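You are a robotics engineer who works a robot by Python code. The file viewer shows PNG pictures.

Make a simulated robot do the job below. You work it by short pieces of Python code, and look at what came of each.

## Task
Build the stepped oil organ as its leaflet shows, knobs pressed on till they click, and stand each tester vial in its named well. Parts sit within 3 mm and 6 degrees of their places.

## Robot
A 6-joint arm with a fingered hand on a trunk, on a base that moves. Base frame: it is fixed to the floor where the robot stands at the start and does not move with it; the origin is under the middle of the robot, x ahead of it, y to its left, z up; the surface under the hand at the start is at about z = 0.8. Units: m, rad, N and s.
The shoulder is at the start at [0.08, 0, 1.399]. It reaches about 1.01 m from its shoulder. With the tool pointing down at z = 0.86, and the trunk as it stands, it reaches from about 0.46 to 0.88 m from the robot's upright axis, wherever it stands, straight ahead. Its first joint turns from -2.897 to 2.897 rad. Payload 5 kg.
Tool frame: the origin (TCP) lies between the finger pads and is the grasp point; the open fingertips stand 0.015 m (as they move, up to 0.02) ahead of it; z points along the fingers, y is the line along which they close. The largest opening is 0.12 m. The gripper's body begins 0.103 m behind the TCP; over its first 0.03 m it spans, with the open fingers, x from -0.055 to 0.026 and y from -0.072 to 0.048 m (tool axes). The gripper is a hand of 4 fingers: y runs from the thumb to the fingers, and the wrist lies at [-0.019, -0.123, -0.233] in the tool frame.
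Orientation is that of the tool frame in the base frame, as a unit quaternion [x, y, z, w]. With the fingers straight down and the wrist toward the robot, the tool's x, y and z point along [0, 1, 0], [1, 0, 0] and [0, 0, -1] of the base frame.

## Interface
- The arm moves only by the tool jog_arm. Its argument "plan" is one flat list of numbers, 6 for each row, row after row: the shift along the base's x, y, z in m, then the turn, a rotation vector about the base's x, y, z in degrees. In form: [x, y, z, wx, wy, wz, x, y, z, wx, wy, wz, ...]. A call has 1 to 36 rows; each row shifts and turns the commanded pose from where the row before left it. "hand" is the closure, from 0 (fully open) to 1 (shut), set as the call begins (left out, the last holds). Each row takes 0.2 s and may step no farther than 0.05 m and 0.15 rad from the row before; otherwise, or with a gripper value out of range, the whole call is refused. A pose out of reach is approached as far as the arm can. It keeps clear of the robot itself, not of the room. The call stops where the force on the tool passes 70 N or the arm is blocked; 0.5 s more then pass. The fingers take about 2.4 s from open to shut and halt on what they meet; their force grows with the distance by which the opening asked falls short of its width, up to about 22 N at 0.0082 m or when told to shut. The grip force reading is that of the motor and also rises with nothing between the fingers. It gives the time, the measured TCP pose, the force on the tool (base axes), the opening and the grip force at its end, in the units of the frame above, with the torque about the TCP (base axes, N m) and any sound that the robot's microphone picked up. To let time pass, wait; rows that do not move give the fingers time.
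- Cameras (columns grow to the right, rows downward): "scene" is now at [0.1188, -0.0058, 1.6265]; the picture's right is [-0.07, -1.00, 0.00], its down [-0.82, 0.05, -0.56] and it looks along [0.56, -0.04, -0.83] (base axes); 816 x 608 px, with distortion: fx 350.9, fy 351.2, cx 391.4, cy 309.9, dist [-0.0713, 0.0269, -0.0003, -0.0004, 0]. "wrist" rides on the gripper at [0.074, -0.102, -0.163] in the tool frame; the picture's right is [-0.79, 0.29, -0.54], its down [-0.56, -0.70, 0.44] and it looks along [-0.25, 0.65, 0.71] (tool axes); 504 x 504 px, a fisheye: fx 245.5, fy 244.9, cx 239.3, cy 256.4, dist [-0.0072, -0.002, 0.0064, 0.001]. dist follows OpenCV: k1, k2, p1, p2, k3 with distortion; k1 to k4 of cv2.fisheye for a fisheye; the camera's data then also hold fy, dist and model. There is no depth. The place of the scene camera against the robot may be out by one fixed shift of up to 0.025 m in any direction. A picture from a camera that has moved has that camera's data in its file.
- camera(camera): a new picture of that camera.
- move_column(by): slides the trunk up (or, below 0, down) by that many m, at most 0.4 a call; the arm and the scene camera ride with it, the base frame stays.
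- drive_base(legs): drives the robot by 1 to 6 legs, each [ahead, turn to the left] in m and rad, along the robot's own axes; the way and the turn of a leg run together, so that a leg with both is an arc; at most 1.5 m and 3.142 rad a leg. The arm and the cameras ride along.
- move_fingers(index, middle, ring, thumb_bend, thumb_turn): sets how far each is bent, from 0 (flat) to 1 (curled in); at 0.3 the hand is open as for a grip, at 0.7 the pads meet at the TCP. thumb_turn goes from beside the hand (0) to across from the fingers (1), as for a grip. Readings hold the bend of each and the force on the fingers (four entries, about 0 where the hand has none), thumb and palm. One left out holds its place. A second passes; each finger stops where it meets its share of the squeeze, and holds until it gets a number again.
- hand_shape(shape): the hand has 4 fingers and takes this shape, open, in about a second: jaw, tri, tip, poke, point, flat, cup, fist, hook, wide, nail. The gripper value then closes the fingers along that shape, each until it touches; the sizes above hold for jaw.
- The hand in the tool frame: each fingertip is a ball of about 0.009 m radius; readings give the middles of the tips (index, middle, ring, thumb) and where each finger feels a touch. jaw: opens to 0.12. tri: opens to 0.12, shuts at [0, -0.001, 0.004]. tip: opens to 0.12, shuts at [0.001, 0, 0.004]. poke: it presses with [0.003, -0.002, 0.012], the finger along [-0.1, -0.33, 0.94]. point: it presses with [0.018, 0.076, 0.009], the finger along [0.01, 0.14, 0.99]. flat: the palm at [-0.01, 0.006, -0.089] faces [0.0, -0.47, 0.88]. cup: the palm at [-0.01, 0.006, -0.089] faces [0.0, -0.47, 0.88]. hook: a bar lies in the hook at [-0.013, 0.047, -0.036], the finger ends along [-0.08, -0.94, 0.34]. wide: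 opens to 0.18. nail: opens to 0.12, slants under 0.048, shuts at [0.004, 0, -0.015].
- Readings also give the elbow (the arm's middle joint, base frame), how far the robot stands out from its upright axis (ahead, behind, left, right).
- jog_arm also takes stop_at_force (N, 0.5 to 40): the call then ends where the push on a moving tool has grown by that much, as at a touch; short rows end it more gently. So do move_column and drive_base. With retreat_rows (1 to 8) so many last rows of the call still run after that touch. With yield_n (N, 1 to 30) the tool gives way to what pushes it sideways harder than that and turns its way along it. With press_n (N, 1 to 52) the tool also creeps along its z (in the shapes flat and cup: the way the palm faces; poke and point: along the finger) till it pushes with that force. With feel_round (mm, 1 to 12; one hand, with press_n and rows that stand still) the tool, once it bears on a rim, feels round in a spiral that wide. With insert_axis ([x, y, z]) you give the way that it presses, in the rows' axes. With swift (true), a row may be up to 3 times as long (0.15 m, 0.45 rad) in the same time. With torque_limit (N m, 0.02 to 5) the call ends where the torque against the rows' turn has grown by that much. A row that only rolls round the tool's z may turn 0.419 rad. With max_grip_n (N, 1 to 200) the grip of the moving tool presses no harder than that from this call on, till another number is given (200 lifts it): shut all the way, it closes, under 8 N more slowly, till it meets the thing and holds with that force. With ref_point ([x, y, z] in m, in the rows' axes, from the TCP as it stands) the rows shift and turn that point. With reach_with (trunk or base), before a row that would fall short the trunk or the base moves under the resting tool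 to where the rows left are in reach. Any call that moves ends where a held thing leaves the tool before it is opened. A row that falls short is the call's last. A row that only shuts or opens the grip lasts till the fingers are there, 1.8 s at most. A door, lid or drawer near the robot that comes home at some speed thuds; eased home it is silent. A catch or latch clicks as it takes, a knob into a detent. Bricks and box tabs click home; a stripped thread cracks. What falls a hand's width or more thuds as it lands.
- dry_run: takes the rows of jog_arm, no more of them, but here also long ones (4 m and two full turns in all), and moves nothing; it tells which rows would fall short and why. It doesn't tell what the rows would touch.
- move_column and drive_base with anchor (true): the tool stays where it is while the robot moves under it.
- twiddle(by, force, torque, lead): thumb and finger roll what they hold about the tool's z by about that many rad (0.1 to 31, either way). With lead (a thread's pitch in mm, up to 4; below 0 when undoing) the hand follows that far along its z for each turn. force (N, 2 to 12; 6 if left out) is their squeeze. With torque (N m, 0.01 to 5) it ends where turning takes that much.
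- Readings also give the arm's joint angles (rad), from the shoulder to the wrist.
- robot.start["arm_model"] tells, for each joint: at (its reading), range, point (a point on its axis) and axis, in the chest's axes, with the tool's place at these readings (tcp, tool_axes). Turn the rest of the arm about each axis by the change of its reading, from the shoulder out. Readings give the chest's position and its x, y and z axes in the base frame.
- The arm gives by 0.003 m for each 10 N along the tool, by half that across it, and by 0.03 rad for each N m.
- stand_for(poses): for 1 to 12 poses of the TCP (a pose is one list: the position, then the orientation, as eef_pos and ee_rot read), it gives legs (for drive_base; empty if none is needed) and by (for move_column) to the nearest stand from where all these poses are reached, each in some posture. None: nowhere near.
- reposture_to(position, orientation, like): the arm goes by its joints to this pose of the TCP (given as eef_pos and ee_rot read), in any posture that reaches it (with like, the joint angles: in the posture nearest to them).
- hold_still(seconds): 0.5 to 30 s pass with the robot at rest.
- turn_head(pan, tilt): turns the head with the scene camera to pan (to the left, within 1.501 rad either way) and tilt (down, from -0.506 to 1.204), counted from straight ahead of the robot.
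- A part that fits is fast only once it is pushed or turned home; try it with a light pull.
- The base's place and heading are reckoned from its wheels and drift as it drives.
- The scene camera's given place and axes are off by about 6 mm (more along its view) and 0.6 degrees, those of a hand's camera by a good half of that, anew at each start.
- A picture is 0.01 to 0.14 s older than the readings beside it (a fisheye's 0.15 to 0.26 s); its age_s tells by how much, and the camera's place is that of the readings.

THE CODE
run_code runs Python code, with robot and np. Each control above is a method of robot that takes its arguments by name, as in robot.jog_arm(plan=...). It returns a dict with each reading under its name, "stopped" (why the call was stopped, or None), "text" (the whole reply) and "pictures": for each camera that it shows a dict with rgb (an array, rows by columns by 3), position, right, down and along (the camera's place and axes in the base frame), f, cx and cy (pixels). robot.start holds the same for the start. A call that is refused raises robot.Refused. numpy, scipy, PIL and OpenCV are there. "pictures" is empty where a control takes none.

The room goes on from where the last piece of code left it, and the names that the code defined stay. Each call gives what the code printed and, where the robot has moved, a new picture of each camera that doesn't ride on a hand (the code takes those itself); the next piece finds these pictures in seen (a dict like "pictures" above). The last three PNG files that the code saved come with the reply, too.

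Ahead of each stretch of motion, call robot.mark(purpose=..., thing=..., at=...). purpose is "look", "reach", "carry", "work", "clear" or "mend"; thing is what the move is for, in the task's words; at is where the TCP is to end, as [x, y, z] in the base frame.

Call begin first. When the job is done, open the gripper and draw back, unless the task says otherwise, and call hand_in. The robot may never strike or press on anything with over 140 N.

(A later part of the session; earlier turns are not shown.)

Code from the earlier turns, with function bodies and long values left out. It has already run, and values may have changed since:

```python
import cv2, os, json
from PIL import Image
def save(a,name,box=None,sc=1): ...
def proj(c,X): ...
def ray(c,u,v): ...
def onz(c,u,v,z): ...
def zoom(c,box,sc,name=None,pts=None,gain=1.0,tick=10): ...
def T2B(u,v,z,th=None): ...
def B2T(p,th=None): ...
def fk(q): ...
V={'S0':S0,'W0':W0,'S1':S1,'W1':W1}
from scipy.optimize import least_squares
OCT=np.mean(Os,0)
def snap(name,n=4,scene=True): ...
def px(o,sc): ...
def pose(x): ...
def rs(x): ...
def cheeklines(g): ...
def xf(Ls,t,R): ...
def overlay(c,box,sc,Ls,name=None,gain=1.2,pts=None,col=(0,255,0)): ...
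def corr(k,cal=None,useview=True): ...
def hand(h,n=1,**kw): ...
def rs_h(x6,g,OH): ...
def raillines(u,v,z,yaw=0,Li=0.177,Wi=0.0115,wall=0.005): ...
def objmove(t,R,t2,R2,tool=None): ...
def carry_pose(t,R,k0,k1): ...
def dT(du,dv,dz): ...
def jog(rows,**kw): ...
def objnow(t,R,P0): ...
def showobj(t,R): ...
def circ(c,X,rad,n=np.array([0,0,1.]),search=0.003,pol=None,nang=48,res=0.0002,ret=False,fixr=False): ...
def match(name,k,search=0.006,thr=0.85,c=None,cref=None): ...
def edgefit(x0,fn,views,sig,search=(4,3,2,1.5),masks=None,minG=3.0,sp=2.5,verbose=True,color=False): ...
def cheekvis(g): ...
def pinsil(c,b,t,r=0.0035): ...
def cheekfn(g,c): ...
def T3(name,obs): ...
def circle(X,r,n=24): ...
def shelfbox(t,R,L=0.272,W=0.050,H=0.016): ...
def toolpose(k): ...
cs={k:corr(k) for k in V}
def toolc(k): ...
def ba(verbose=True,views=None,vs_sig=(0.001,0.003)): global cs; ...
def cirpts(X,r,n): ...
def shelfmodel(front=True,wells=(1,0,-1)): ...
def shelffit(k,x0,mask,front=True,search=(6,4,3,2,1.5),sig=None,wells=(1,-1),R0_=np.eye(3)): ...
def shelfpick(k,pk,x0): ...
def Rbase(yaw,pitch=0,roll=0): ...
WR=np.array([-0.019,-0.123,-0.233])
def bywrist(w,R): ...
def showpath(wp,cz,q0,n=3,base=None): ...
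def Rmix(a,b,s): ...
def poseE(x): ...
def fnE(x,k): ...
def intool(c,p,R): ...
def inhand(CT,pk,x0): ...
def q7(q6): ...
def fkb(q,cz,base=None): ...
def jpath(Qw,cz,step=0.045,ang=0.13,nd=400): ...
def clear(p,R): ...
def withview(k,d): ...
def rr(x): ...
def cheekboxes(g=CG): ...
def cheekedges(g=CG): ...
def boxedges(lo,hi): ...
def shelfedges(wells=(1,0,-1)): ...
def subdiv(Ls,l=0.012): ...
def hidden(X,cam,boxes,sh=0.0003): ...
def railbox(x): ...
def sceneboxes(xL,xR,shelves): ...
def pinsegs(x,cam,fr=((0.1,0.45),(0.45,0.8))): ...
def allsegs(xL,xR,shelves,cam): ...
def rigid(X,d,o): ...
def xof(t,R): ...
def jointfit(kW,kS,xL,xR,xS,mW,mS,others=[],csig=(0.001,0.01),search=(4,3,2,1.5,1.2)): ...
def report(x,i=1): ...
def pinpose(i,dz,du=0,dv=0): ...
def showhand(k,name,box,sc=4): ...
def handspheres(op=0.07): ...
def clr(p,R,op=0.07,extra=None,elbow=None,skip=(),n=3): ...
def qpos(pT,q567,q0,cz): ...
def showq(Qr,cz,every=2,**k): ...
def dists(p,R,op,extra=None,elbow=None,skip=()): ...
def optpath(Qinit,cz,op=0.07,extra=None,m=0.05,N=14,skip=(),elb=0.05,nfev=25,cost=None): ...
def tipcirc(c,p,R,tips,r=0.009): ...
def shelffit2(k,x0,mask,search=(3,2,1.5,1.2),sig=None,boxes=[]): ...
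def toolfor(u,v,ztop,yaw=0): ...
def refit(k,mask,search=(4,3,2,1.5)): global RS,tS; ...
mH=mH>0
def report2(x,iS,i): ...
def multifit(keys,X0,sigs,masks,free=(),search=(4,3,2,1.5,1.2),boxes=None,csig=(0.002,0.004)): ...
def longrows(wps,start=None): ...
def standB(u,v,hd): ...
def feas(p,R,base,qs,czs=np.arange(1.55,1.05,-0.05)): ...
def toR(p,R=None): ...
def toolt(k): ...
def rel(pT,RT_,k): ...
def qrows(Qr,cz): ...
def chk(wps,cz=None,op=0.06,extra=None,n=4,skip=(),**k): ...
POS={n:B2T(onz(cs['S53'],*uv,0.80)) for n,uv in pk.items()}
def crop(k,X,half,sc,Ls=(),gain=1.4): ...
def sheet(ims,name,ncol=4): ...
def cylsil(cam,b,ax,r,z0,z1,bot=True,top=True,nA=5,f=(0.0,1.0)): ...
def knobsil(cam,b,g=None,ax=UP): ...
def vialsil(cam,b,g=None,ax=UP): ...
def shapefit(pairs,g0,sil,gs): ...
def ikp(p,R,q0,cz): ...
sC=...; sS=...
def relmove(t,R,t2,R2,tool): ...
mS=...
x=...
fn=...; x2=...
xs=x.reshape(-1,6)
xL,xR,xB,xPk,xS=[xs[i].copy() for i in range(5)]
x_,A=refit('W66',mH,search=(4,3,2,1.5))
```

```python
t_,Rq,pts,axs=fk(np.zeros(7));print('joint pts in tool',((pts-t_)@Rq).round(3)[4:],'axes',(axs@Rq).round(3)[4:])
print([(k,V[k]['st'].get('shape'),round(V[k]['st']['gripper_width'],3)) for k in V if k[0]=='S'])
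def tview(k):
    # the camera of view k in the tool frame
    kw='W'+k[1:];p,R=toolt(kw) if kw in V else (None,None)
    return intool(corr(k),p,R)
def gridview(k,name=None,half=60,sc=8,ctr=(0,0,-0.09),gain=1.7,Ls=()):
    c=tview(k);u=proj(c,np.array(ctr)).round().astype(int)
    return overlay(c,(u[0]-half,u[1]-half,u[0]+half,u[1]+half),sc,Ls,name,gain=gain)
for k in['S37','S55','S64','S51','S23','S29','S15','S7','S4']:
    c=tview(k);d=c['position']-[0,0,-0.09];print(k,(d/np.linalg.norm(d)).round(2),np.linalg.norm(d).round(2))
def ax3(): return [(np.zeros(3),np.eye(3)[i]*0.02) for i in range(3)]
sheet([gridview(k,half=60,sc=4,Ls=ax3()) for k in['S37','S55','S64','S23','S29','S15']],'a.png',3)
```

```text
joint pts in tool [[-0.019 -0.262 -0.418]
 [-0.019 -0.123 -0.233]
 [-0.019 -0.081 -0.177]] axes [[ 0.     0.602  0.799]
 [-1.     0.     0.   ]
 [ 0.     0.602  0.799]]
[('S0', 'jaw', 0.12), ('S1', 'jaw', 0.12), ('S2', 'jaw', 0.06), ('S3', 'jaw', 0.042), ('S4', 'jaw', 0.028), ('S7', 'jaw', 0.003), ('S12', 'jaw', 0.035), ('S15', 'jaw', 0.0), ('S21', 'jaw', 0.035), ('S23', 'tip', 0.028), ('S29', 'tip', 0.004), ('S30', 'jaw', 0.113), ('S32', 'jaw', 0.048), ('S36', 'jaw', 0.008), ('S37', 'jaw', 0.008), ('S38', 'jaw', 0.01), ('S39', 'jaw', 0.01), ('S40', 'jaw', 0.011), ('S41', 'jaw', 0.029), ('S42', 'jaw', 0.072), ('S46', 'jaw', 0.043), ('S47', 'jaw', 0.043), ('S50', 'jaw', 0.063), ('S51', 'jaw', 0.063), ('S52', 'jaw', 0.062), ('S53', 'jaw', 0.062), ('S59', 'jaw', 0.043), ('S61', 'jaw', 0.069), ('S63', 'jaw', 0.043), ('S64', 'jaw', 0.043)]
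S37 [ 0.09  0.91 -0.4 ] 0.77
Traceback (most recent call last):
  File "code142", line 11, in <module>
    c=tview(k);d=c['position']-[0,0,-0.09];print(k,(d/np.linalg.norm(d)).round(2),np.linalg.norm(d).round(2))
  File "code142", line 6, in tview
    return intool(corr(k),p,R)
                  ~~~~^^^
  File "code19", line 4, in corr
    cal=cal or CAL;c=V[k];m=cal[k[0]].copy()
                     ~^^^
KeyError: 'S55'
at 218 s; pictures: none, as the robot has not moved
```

```python
ks=['S37','S53','S64','S23','S29','S15','S52','S7','S4','S12','S21','S59']
for k in ks:
    c=tview(k);d=c['position']-[0,0,-0.09];print(k,(d/np.linalg.norm(d)).round(2),np.linalg.norm(d).round(2))
def ax3(): return [(np.zeros(3),np.eye(3)[i]*0.02) for i in range(3)]
sheet([gridview(k,half=70,sc=3,Ls=ax3()) for k in ks[:6]],'a.png',3)
sheet([gridview(k,half=70,sc=3,Ls=ax3()) for k in ks[6:]],'b.png',3)
print([(k,V[k]['st'].get('shape'),round(V[k]['st']['gripper_width'],3)) for k in V if k[0]=='W' and V[k]['st'].get('shape')!='jaw'])
print(V['W23']['st']['fingertips'],V['W23']['st']['bend'],V['W29']['st']['fingertips'])
save(V['W23']['rgb'],'c.png',sc=2)
```

```text
S37 [ 0.09  0.91 -0.4 ] 0.77
S53 [-0.47 -0.64 -0.61] 0.96
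S64 [ 0.48 -0.52 -0.7 ] 0.93
S23 [-0.15 -0.55 -0.82] 1.0
S29 [ 0.15 -0.42 -0.9 ] 0.71
S15 [-0.09 -0.11 -0.99] 0.82
S52 [-0.32 -0.54 -0.78] 1.02
S7 [-0.09 -0.38 -0.92] 0.88
S4 [-0.18  0.16 -0.97] 0.92
S12 [-0.17  0.11 -0.98] 0.84
S21 [-0.23 -0.46 -0.86] 0.77
S59 [-0.    0.29 -0.96] 0.91
[('W22', 'tip', 0.111), ('W23', 'tip', 0.028), ('W24', 'tip', 0.028), ('W25', 'tip', 0.029), ('W26', 'tip', 0.015), ('W27', 'tip', 0.015), ('W28', 'tip', 0.015), ('W29', 'tip', 0.004)]
[[0.0009, 0.023, 0.0054], [-0.0123, -0.0039, -0.0552], [-0.0334, -0.008, -0.0646], [-0.0003, -0.024, 0.0029]] [0.6, 0.93, 0.95, 0.61, 1.0] [[0.0011, 0.0104, 0.0051], [-0.0112, -0.0045, -0.0554], [-0.0327, -0.0085, -0.0654], [0.0002, -0.0116, 0.0032]]
at 218 s; pictures: a.png, b.png, c.png
```

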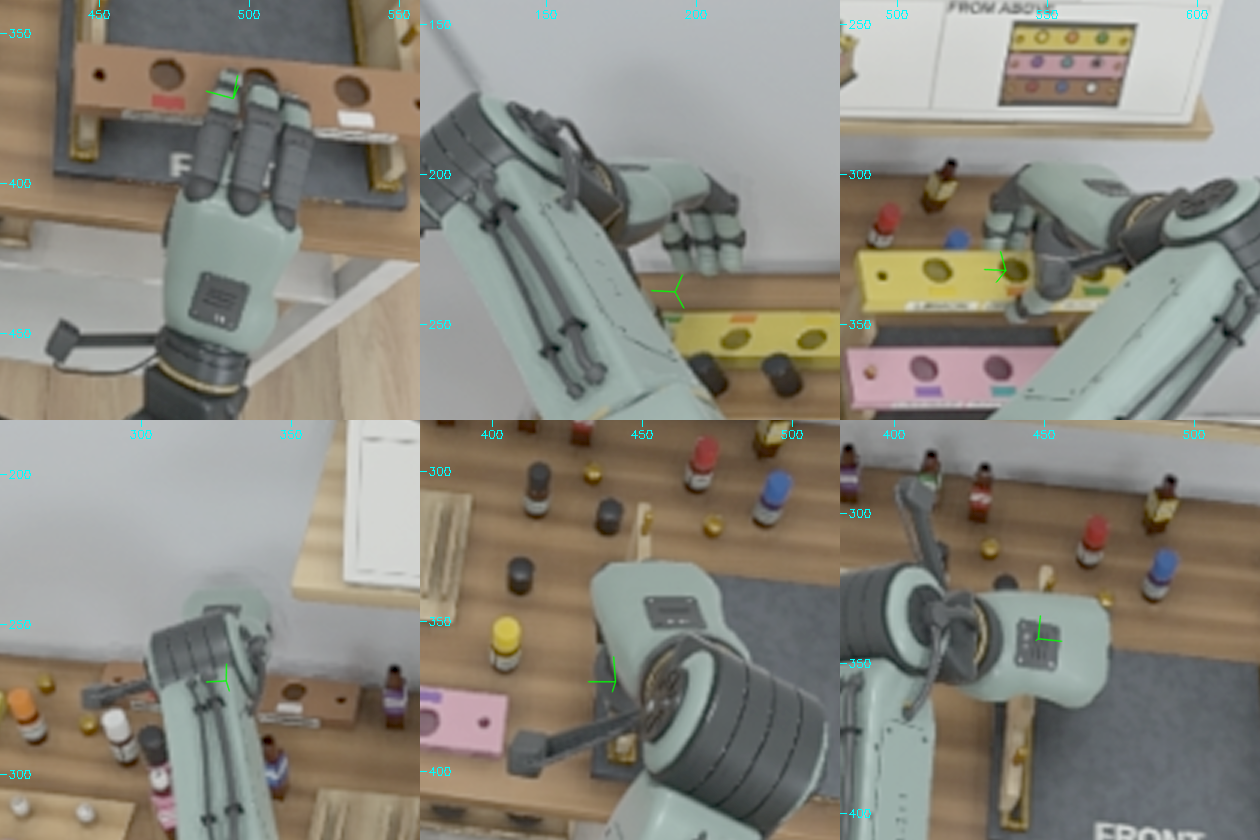

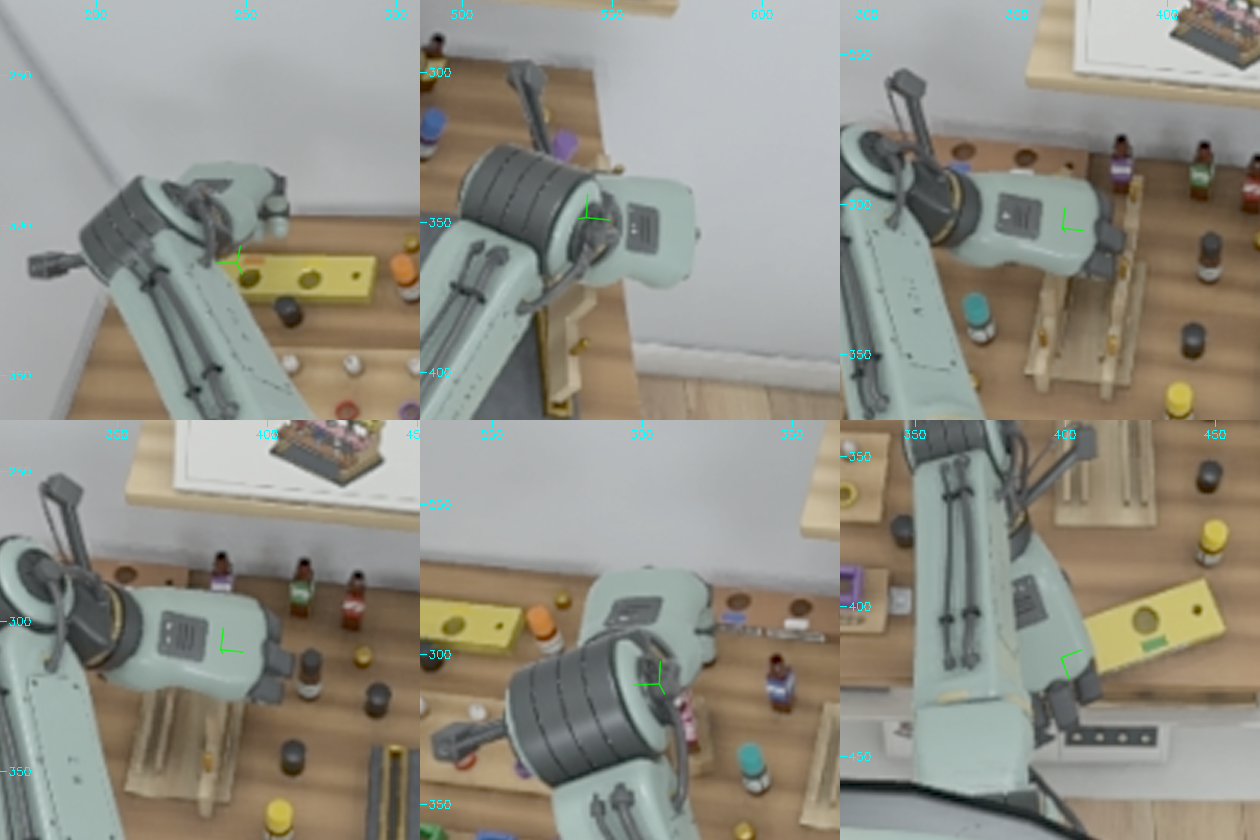

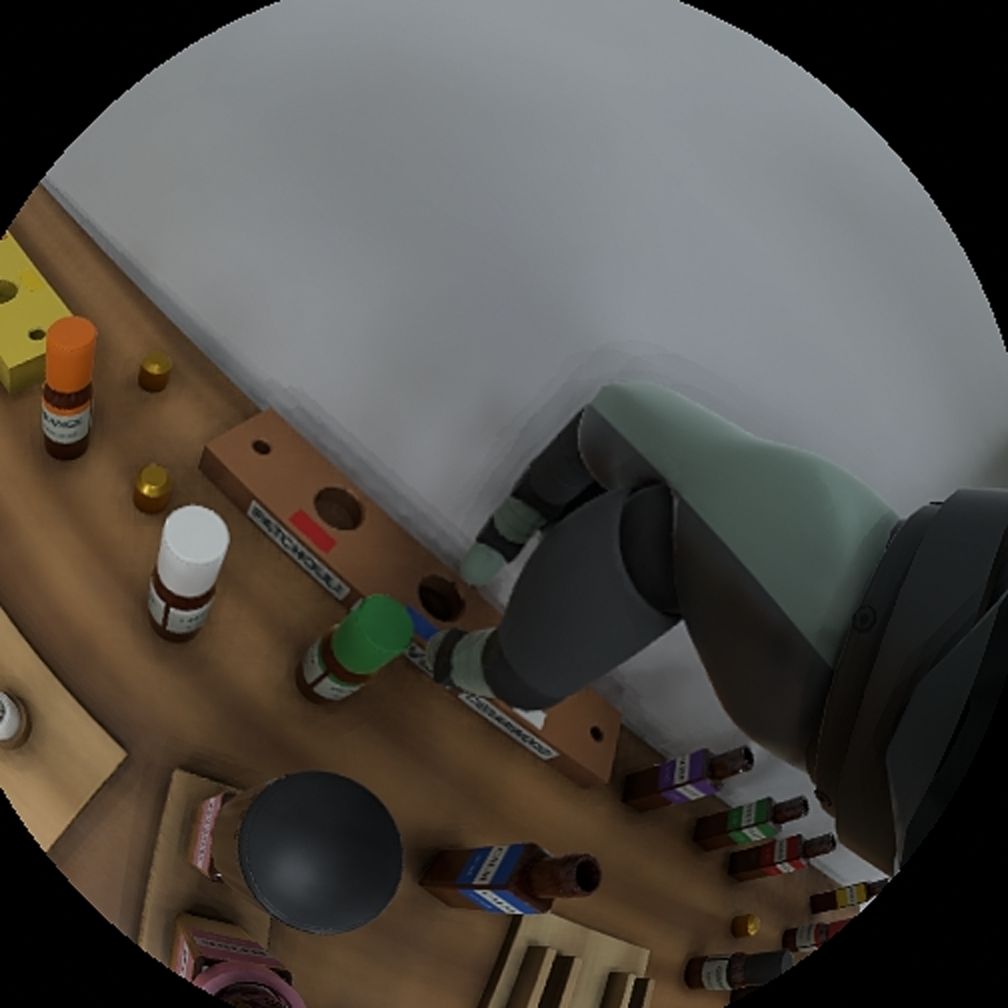

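```python
c=tview('S37');f_=px((425,295),6)
for nm,uv,y in[('iM',(352,635),0.037),('mM',(440,662),0.037),('rM',(520,695),0.037),('iP',(385,492),0.04),('mP',(470,497),0.045),('rP',(545,540),0.04)]:
    r=ray(c,*f_(*uv));o=c['position'];print(nm,(o+r*(y-o[1])/r[1]).round(3))
MCP=np.array([[0.014,0.033,-0.069],[-0.016,0.036,-0.074],[-0.043,0.030,-0.080]]);FL=[(0.042,0.043),(0.046,0.047),(0.044,0.045)]
def chain(m,tip,l1,l2,side=1):
    d=tip-m;D=np.linalg.norm(d);e=d/D;n=np.cross(e,[1,0,0.]);n/=np.linalg.norm(n)
    if n[1]*side<0 and abs(n[1])>0.5: n=-n
    elif abs(n[1])<=0.5 and n[2]<0: n=-n
    a=(l1*l1-l2*l2+D*D)/(2*D);h=np.sqrt(max(l1*l1-a*a,0));pip=m+e*a+n*h
    e2=(tip-pip)/np.linalg.norm(tip-pip);n2=n-e2*(n@e2);n2/=np.linalg.norm(n2)+1e-9
    return pip,(pip+tip)/2+n2*(0.005 if D>0.07 else 0.012)
from functools import lru_cache
@lru_cache(None)
def handmodel(shape,op):
    h=op/2+0.009;S=[]
    cur_=[None,(-0.0123,-0.004,-0.055),(-0.0334,-0.008,-0.0646)]
    tp={'jaw':[(0.008,h,0.005),(-0.014,h,0.005),(-0.036,h,0)],'tri':[(0.008,h,0.005),(-0.014,h,0.005),cur_[2]],'tip':[(0.001,h,0.0052),cur_[1],cur_[2]]}[shape]
    for m,t,(l1,l2) in zip(MCP,tp,FL):
        t=np.array(t);pip,dip=chain(m,t,l1,l2)
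        if t[2]<-0.03: pip=m+np.array([0.003,-0.006,0.043]);dip=np.array([t[0],t[1]+0.010,t[2]+0.022])
        S+=[(t,0.009),((t+dip)/2,0.0095),(dip,0.0102),((dip+pip)/2,0.0102),(pip,0.0115),(pip*0.67+m*0.33,0.0115),(pip*0.33+m*0.67,0.0115),(m,0.0135)]
    t=np.array([0,-h-0.001,0.003]);ip=np.array([0.001,-0.022-0.42*op,-0.019]);mp=np.array([0.003,-0.034-0.25*op,-0.047])
    S+=[(t,0.009),((t+ip)/2,0.010),(ip,0.0115),((ip+mp)/2,0.012),(mp,0.0135),([0.003,-0.035-0.15*op,-0.066],0.018),([0.003,-0.033-0.06*op,-0.085],0.02),([0.001,-0.03,-0.102],0.02)]
    for f in(0.18,0.45,0.72,0.95):
        for x in(0.010,-0.015,-0.040):
            a=np.array([x,0.032,-0.076-0.1*(0.01-x)]);b=np.array([x*0.75-0.004,-0.04,-0.128]);S.append((a+(b-a)*f,0.0185))
    ax=np.array([0,0.602,0.799])
    S+=[(WR+ax*0.11,0.032),(WR+ax*0.08,0.033),(WR+ax*0.045,0.04),(WR,0.048)]
    S+=[(OCT+[0.002,-0.004,-0.005],0.018)]+[(OCT+(WR+ax*0.09-OCT)*f,0.009) for f in(0.25,0.45,0.65)]+[(OCT*0.6+WR*0.4+[0.0,-0.01,-0.0],0.01)]
    return np.array([s[0] for s in S],float),np.array([s[1] for s in S])
def sphlines(c,C,r):
    Ls=[]
    for w,rr in zip(C,r):
        a=w-c['position'];a/=np.linalg.norm(a);e1=np.cross(a,[0.1,0.3,1.]);e1/=np.linalg.norm(e1);e2=np.cross(a,e1)
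        P=[w+rr*(np.cos(t)*e1+np.sin(t)*e2) for t in np.linspace(0,2*np.pi,11)];Ls+=list(zip(P[:-1],P[1:]))
    return Ls
def modelview(k,shape,op,half=62,sc=5,ctr=(0,-0.02,-0.10)):
    c=tview(k);C,r=handmodel(shape,op);u=proj(c,np.array(ctr)).round().astype(int);im=zoom(c,(u[0]-half,u[1]-half,u[0]+half,u[1]+half),sc,gain=1.7,tick=50).copy()
    m=np.zeros(im.shape[:2],np.uint8)
    for w,rr in zip(C,r):
        P=np.array([a for a,b in sphlines(c,[w],[rr])]);q=((proj(c,P)-(u-half))*sc).astype(np.int32);cv2.fillPoly(m,[q],1)
    cn,_=cv2.findContours(m,cv2.RETR_LIST,cv2.CHAIN_APPROX_NONE);cv2.drawContours(im,cn,-1,(255,0,0),1);return im
sheet([modelview('S37','jaw',0.016),modelview('S53','jaw',0.062),modelview('S64','jaw',0.045),modelview('S12','jaw',0.035)],'a.png',2)
sheet([modelview('W23','tip',0.028,half=110,sc=3,ctr=(0,-0.005,-0.05)),modelview('W53','jaw',0.062,half=110,sc=3,ctr=(0,-0.005,-0.05))],'b.png',2)
```

```text
iM [ 0.013  0.037 -0.091]
mM [-0.016  0.037 -0.092]
rM [-0.043  0.037 -0.095]
iP [ 0.013  0.04  -0.038]
mP [-0.015  0.045 -0.034]
rP [-0.042  0.04  -0.039]
at 218 s; pictures: a.png, b.png
```

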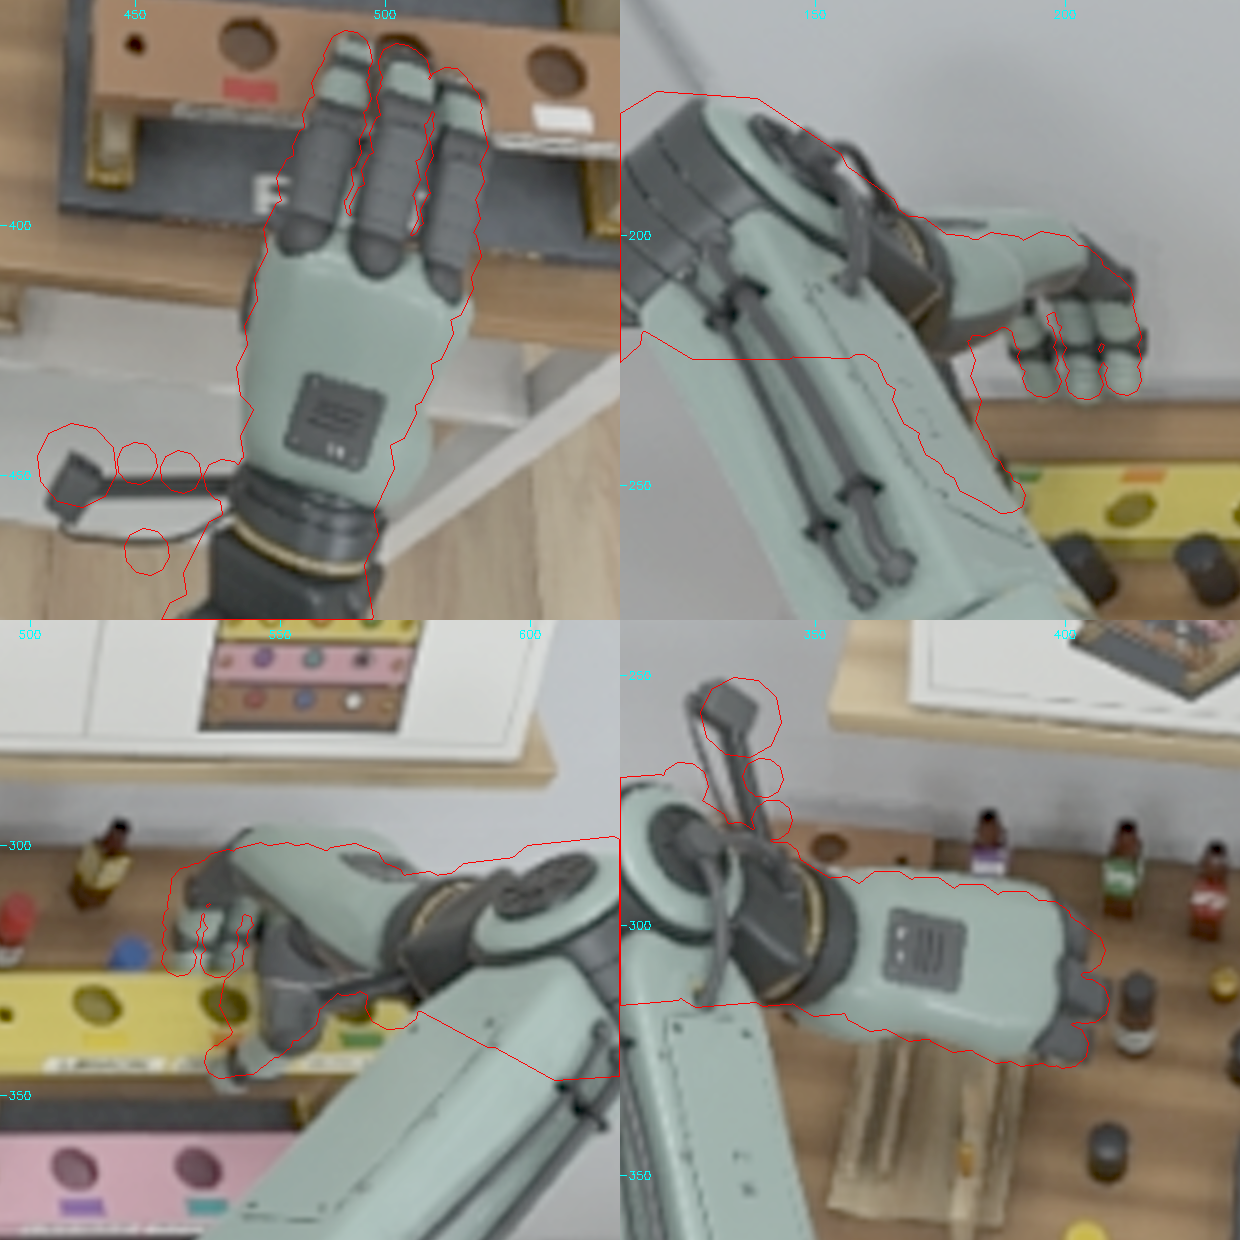

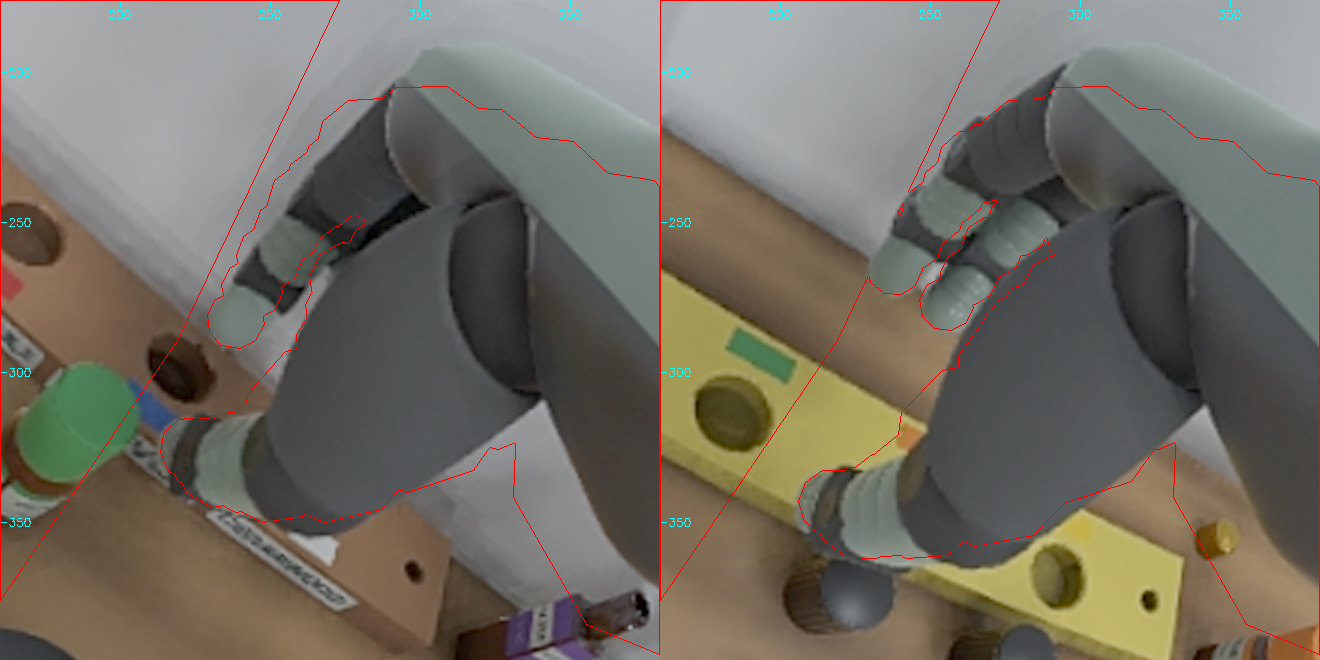

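```python
MCP=np.array([[0.013,0.034,-0.086],[-0.016,0.037,-0.087],[-0.043,0.033,-0.090]]);FL=[(0.052,0.046),(0.055,0.048),(0.053,0.046)]
@lru_cache(None)
def handmodel(shape,op):
    h=op/2+0.009;S=[]
    cur_=[None,(-0.0123,-0.004,-0.055),(-0.0334,-0.008,-0.0646)]
    tp={'jaw':[(0.008,h,0.005),(-0.014,h,0.005),(-0.036,h,0)],'tri':[(0.008,h,0.005),(-0.014,h,0.005),cur_[2]],'tip':[(0.001,h,0.0052),cur_[1],cur_[2]]}[shape]
    for m,t,(l1,l2) in zip(MCP,tp,FL):
        t=np.array(t);pip,dip=chain(m,t,l1,l2)
        if t[2]<-0.03: pip=m+np.array([0.003,-0.002,l1]);dip=np.array([t[0],t[1]+0.012,t[2]+0.020])
        S+=[(t,0.009),((t+dip)/2,0.0095),(dip,0.0102),((dip+pip)/2,0.0102),(pip,0.0115)]+[(pip*(1-f)+m*f,0.0115) for f in(0.25,0.5,0.75)]+[(m,0.0135)]
    t=np.array([0,-h-0.001,0.003]);ip=np.array([0.001,-0.024-0.44*op,-0.019]);mp=np.array([0.003,-0.037-0.28*op,-0.045])
    S+=[(t,0.009),((t+ip)/2,0.010),(ip,0.0115),((ip+mp)/2,0.012),(mp,0.0135),([0.004,-0.036-0.17*op,-0.064],0.0165),([0.003,-0.033-0.06*op,-0.083],0.018),([0.0,-0.03,-0.102],0.018)]
    for f in(0.08,0.35,0.62,0.9):
        for x in(0.010,-0.016,-0.042):
            a=np.array([x,0.033,-0.091]);b=np.array([x*0.85-0.004,-0.038,-0.142]);S.append((a+(b-a)*f,0.018))
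    ax=np.array([0,0.602,0.799])
    S+=[(WR+ax*0.105,0.030),(WR+ax*0.075,0.033),(WR+ax*0.045,0.04),(WR,0.047)]
    ch=OCT+[0.002,-0.009,-0.010]
    S+=[(ch,0.018)]+[(ch+(WR+ax*0.085-ch)*f,0.009) for f in(0.25,0.45,0.65)]+[(OCT*0.6+WR*0.4+[0.0,-0.005,0.005],0.008)]
    return np.array([s[0] for s in S],float),np.array([s[1] for s in S])
def modelview(k,shape,op,half=62,sc=5,ctr=(0,-0.02,-0.10)):
    c=tview(k);C,r=handmodel(shape,op);u=proj(c,np.array(ctr)).round().astype(int);im=zoom(c,(u[0]-half,u[1]-half,u[0]+half,u[1]+half),sc,gain=1.7,tick=50).copy()
    m=np.zeros(im.shape[:2],np.uint8)
    for w,rr in zip(C,r):
        if k[0]=='W' and w[2]<-0.15: continue
        P=np.array([a for a,b in sphlines(c,[w],[rr])]);q=((proj(c,P)-(u-half))*sc).astype(np.int32);cv2.fillPoly(m,[q],1)
    cn,_=cv2.findContours(m,cv2.RETR_LIST,cv2.CHAIN_APPROX_NONE);cv2.drawContours(im,cn,-1,(255,0,0),1);return im
ims=[modelview('S37','jaw',0.016,sc=3,half=66),modelview('S53','jaw',0.062,sc=3,half=66),modelview('S64','jaw',0.045,sc=3,half=66),modelview('S12','jaw',0.035,sc=3,half=66),modelview('W23','tip',0.028,half=99,sc=2,ctr=(0,-0.005,-0.05)),modelview('W53','jaw',0.062,half=99,sc=2,ctr=(0,-0.005,-0.05))]
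sheet(ims,'a.png',3)
for sh,op in(('jaw',0.028),('jaw',0.056),('jaw',0.12),('tip',0.12),('tip',0.03)):
    C,r=handmodel(sh,op);m=C[:,2]>-0.135;print(sh,op,(C-r[:,None])[m].min(0).round(3),(C+r[:,None])[m].max(0).round(3))
a_=px((260,225),6);b_=px((440,215),5)
D_={}
for n,b,t in[('bBlue',a_(725,296),a_(727,153)),('bPurp',a_(974,124),None),('bGreen',b_(68,156),b_(90,34)),('bRed',b_(175,168),b_(203,50)),('bYel',b_(513,162),b_(566,47)),('c1',a_(436,594),a_(427,543)),('c2',b_(122,437),b_(129,396)),('c3',b_(261,317),b_(272,276))]:
    P=onz(cs['S53'],*b,0.80);h=0
    if t: 
        h=least_squares(lambda h:proj(cs['S53'],P+[0,0,h[0]])-t,[0.05]).x[0]
    D_[n]=(B2T(P)[:2],h);print(n,B2T(P)[:2].round(3),round(h,3))
T3('pinkblack',[('S53',*a_(467,149)),('W51',*px((20,115),5)(268,143))]);T3('pinkwhite',[('S53',*a_(499,236)),('W51',*px((20,115),5)(239,225))])
zoom(V['W41'],(130,180,260,300),7,'b.png',gain=1.4);zoom(V['W36'],(20,100,220,340),4,'c.png',gain=1.4)
```

```text
jaw 0.028 [-0.06  -0.058 -0.141] [0.028 0.063 0.014]
jaw 0.056 [-0.06  -0.066 -0.141] [0.028 0.072 0.014]
jaw 0.12 [-0.06  -0.088 -0.141] [0.028 0.085 0.014]
tip 0.12 [-0.06  -0.088 -0.141] [0.028 0.078 0.014]
tip 0.03 [-0.06  -0.059 -0.141] [0.028 0.056 0.014]
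bBlue [0.797 0.224] 0.085
bPurp [0.898 0.116] 0
bGreen [0.897 0.033] 0.085
bRed [ 0.889 -0.024] 0.082
bYel [ 0.898 -0.209] 0.081
c1 [0.649 0.329] 0.034
c2 [0.713 0.023] 0.031
c3 [ 0.787 -0.055] 0.03
pinkblack [0.7602 0.3127 0.9244] [[-0.0, 0.0], [0.0, -0.0]]
pinkwhite [0.7239 0.2984 0.9183] [[-0.0, 0.1], [0.0, -0.1]]
at 218 s; pictures: a.png, b.png, c.png
```

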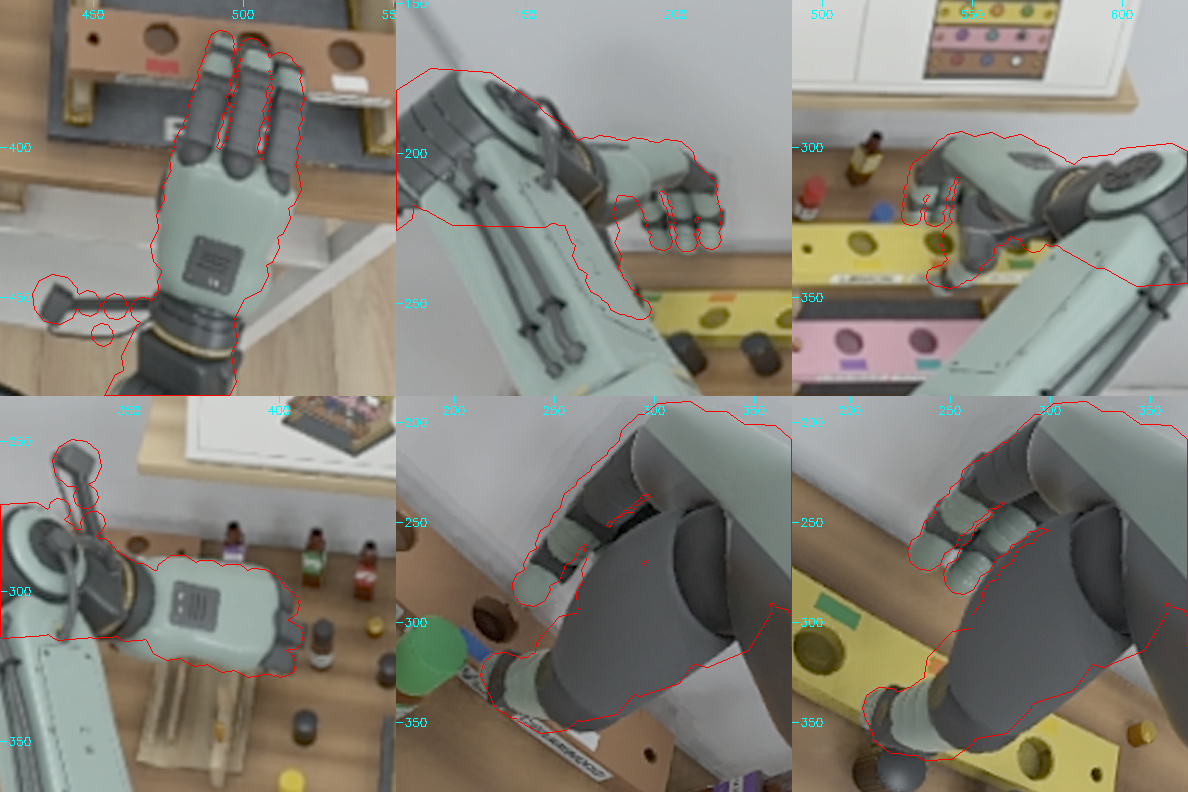

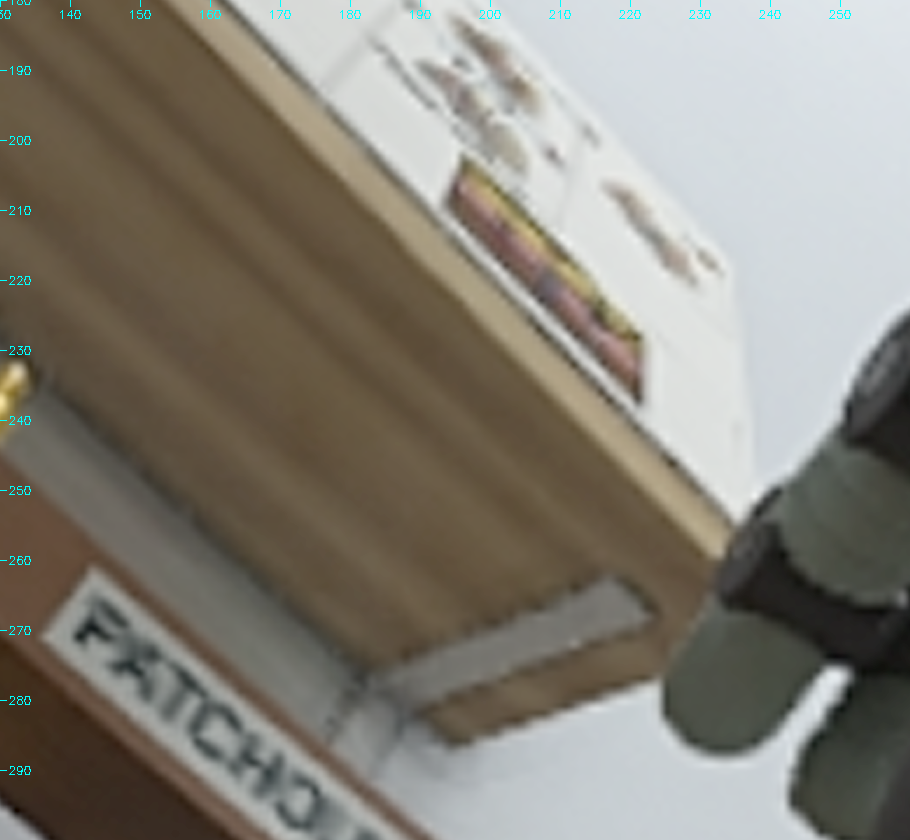

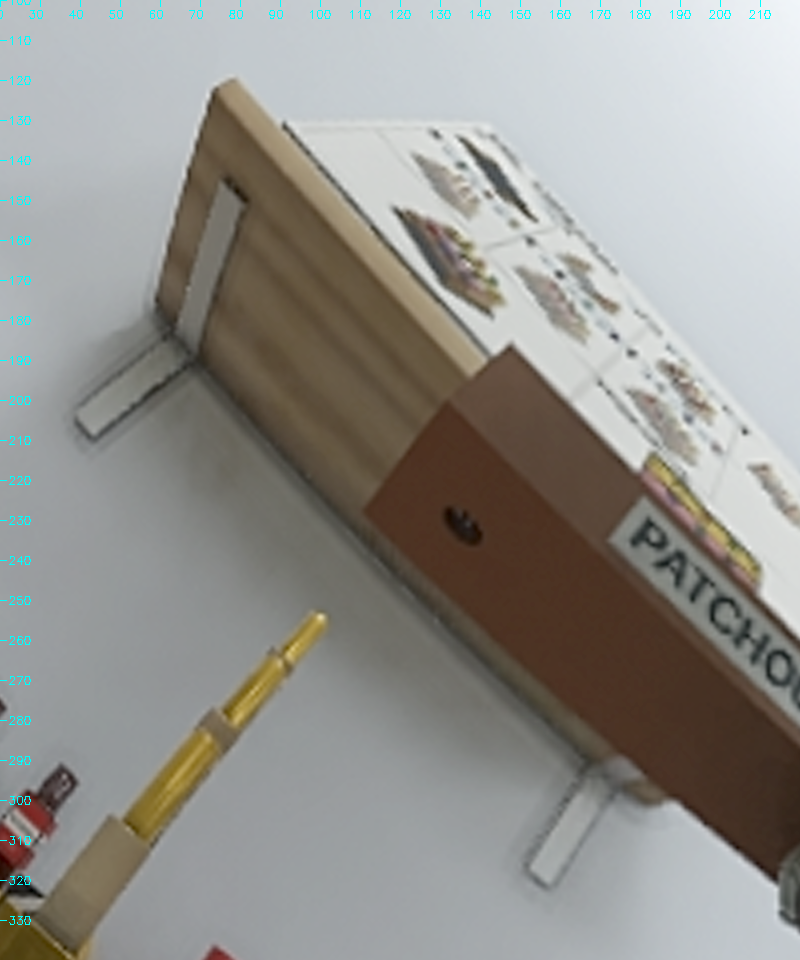

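```python
zoom(V['W51'],(175,45,215,85),12,'a.png');zoom(V['S53'],(400,150,440,190),12,'b.png')
Image.fromarray(np.hstack([np.array(Image.open('a.png')),np.array(Image.open('b.png')),zoom(V['S53'],(665,155,705,195),12),zoom(V['W51'],(405,200,445,240),12)])).save('a.png')
```

```text
at 218 s; pictures: b.png, a.png
```

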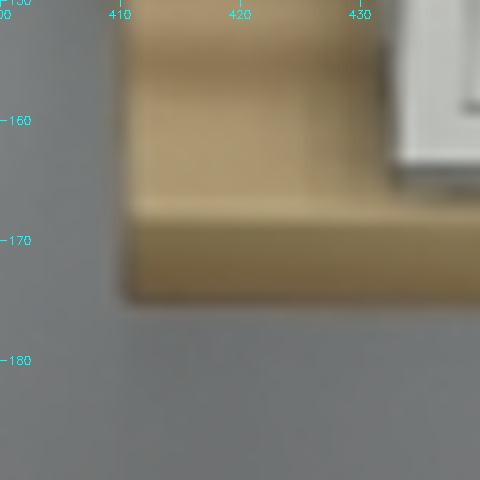

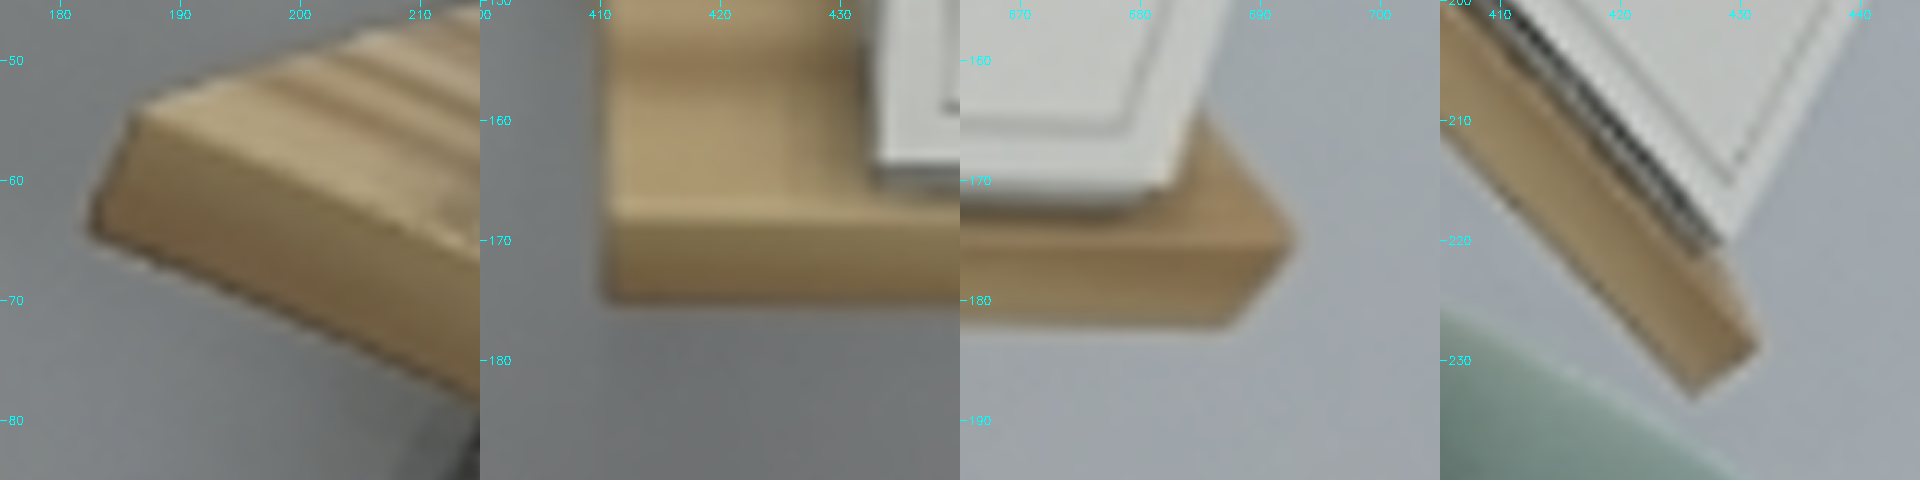

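```python
T3('ws left low',[('W51',182.2,64.6),('S53',410,175.3),('W36',73.2,122.2)]);T3('ws right low',[('W51',426.2,233.2),('S53',687.2,182.3)]);T3('ws left top',[('W51',186.3,54),('S53',410.5,168),('W36',78.5,119)])
def objfit(n,keys,sil,z=0.80,masks=None,search=(3,2,1.5,1.2),verbose=False,x0=None):
    views={k:cs[k] for k in keys}
    def fn(x,k): return sil(views[k]['position'],T2B(x[0],x[1],z))
    return edgefit(POS[n][:2] if x0 is None else x0,fn,views,[0.004]*2,search=search,sp=1.2,masks=masks,verbose=verbose)
vis={'orange':['W23','W53','W54','W51'],'white':['W23','W53','S53'],'green':['W23','W51','W50'],'black':['W49','W51','W50','W46'],'red':['W49','W46','W66'],'blue':['S53','S41','S36'],'purple':['S53','S41','S36'],'k1':['W23','W53','W54'],'k2':['W23','S53'],'k4':['W51','W50','W66'],'k5':['W49','W48','W46'],'k6':['S53','S41','S36']}
for n,ks in vis.items():
    sil=knobsil if n[0]=='k' else vialsil
    r=[objfit(n,[k],sil,search=(3,2,1.5) if k[0]=='W' else (1.5,1.2)) for k in ks];print(n,POS[n][:2].round(4),np.round(r,4).tolist());POS[n]=np.r_[np.median(r,0),0.8]
```

```text
ws left low [0.743  0.1642 1.1216] [[-1.2, -0.8], [0.2, 0.5], [0.4, 0.6]]
ws right low [ 0.7406 -0.3135  1.1227] [[-0.0, -0.1], [0.1, 0.1]]
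ws left top [0.7423 0.1647 1.1359] [[-1.2, -0.5], [-0.2, 0.5], [0.6, 0.7]]
orange [0.8367 0.4808] [[0.8355, 0.4804], [0.8361, 0.4793], [0.8366, 0.48], [0.8362, 0.4819]]
white [0.8234 0.3811] [[0.8235, 0.3815], [0.8202, 0.376], [0.8204, 0.3794]]
green [0.848 0.315] [[0.8491, 0.3135], [0.8441, 0.3159], [0.8458, 0.3122]]
black [0.8004 0.0143] [[0.7988, 0.0167], [0.7976, 0.0159], [0.7957, 0.0152], [0.7991, 0.014]]
red [ 0.8485 -0.1416] [[0.8475, -0.1387], [0.8478, -0.1404], [0.8459, -0.1367]]
blue [ 0.8149 -0.2069] [[0.812, -0.2045], [0.8118, -0.2041], [0.8116, -0.2042]]
purple [ 0.8034 -0.334 ] [[0.8016, -0.3307], [0.8006, -0.331], [0.8006, -0.3309]]
k1 [0.9011 0.4916] [[0.9, 0.4902], [0.9007, 0.4905], [0.9011, 0.4911]]
k2 [0.8543 0.4314] [[0.8507, 0.4282], [0.8506, 0.4297]]
k4 [ 0.8451 -0.0374] [[0.841, -0.036], [0.8386, -0.0377], [0.8424, -0.0352]]
k5 [ 0.794 -0.154] [[0.7946, -0.1541], [0.7934, -0.1528], [0.7951, -0.1554]]
k6 [ 0.8684 -0.3334] [[0.8642, -0.3285], [0.8637, -0.3288], [0.8637, -0.329]]
at 218 s; pictures: none, as the robot has not moved
```

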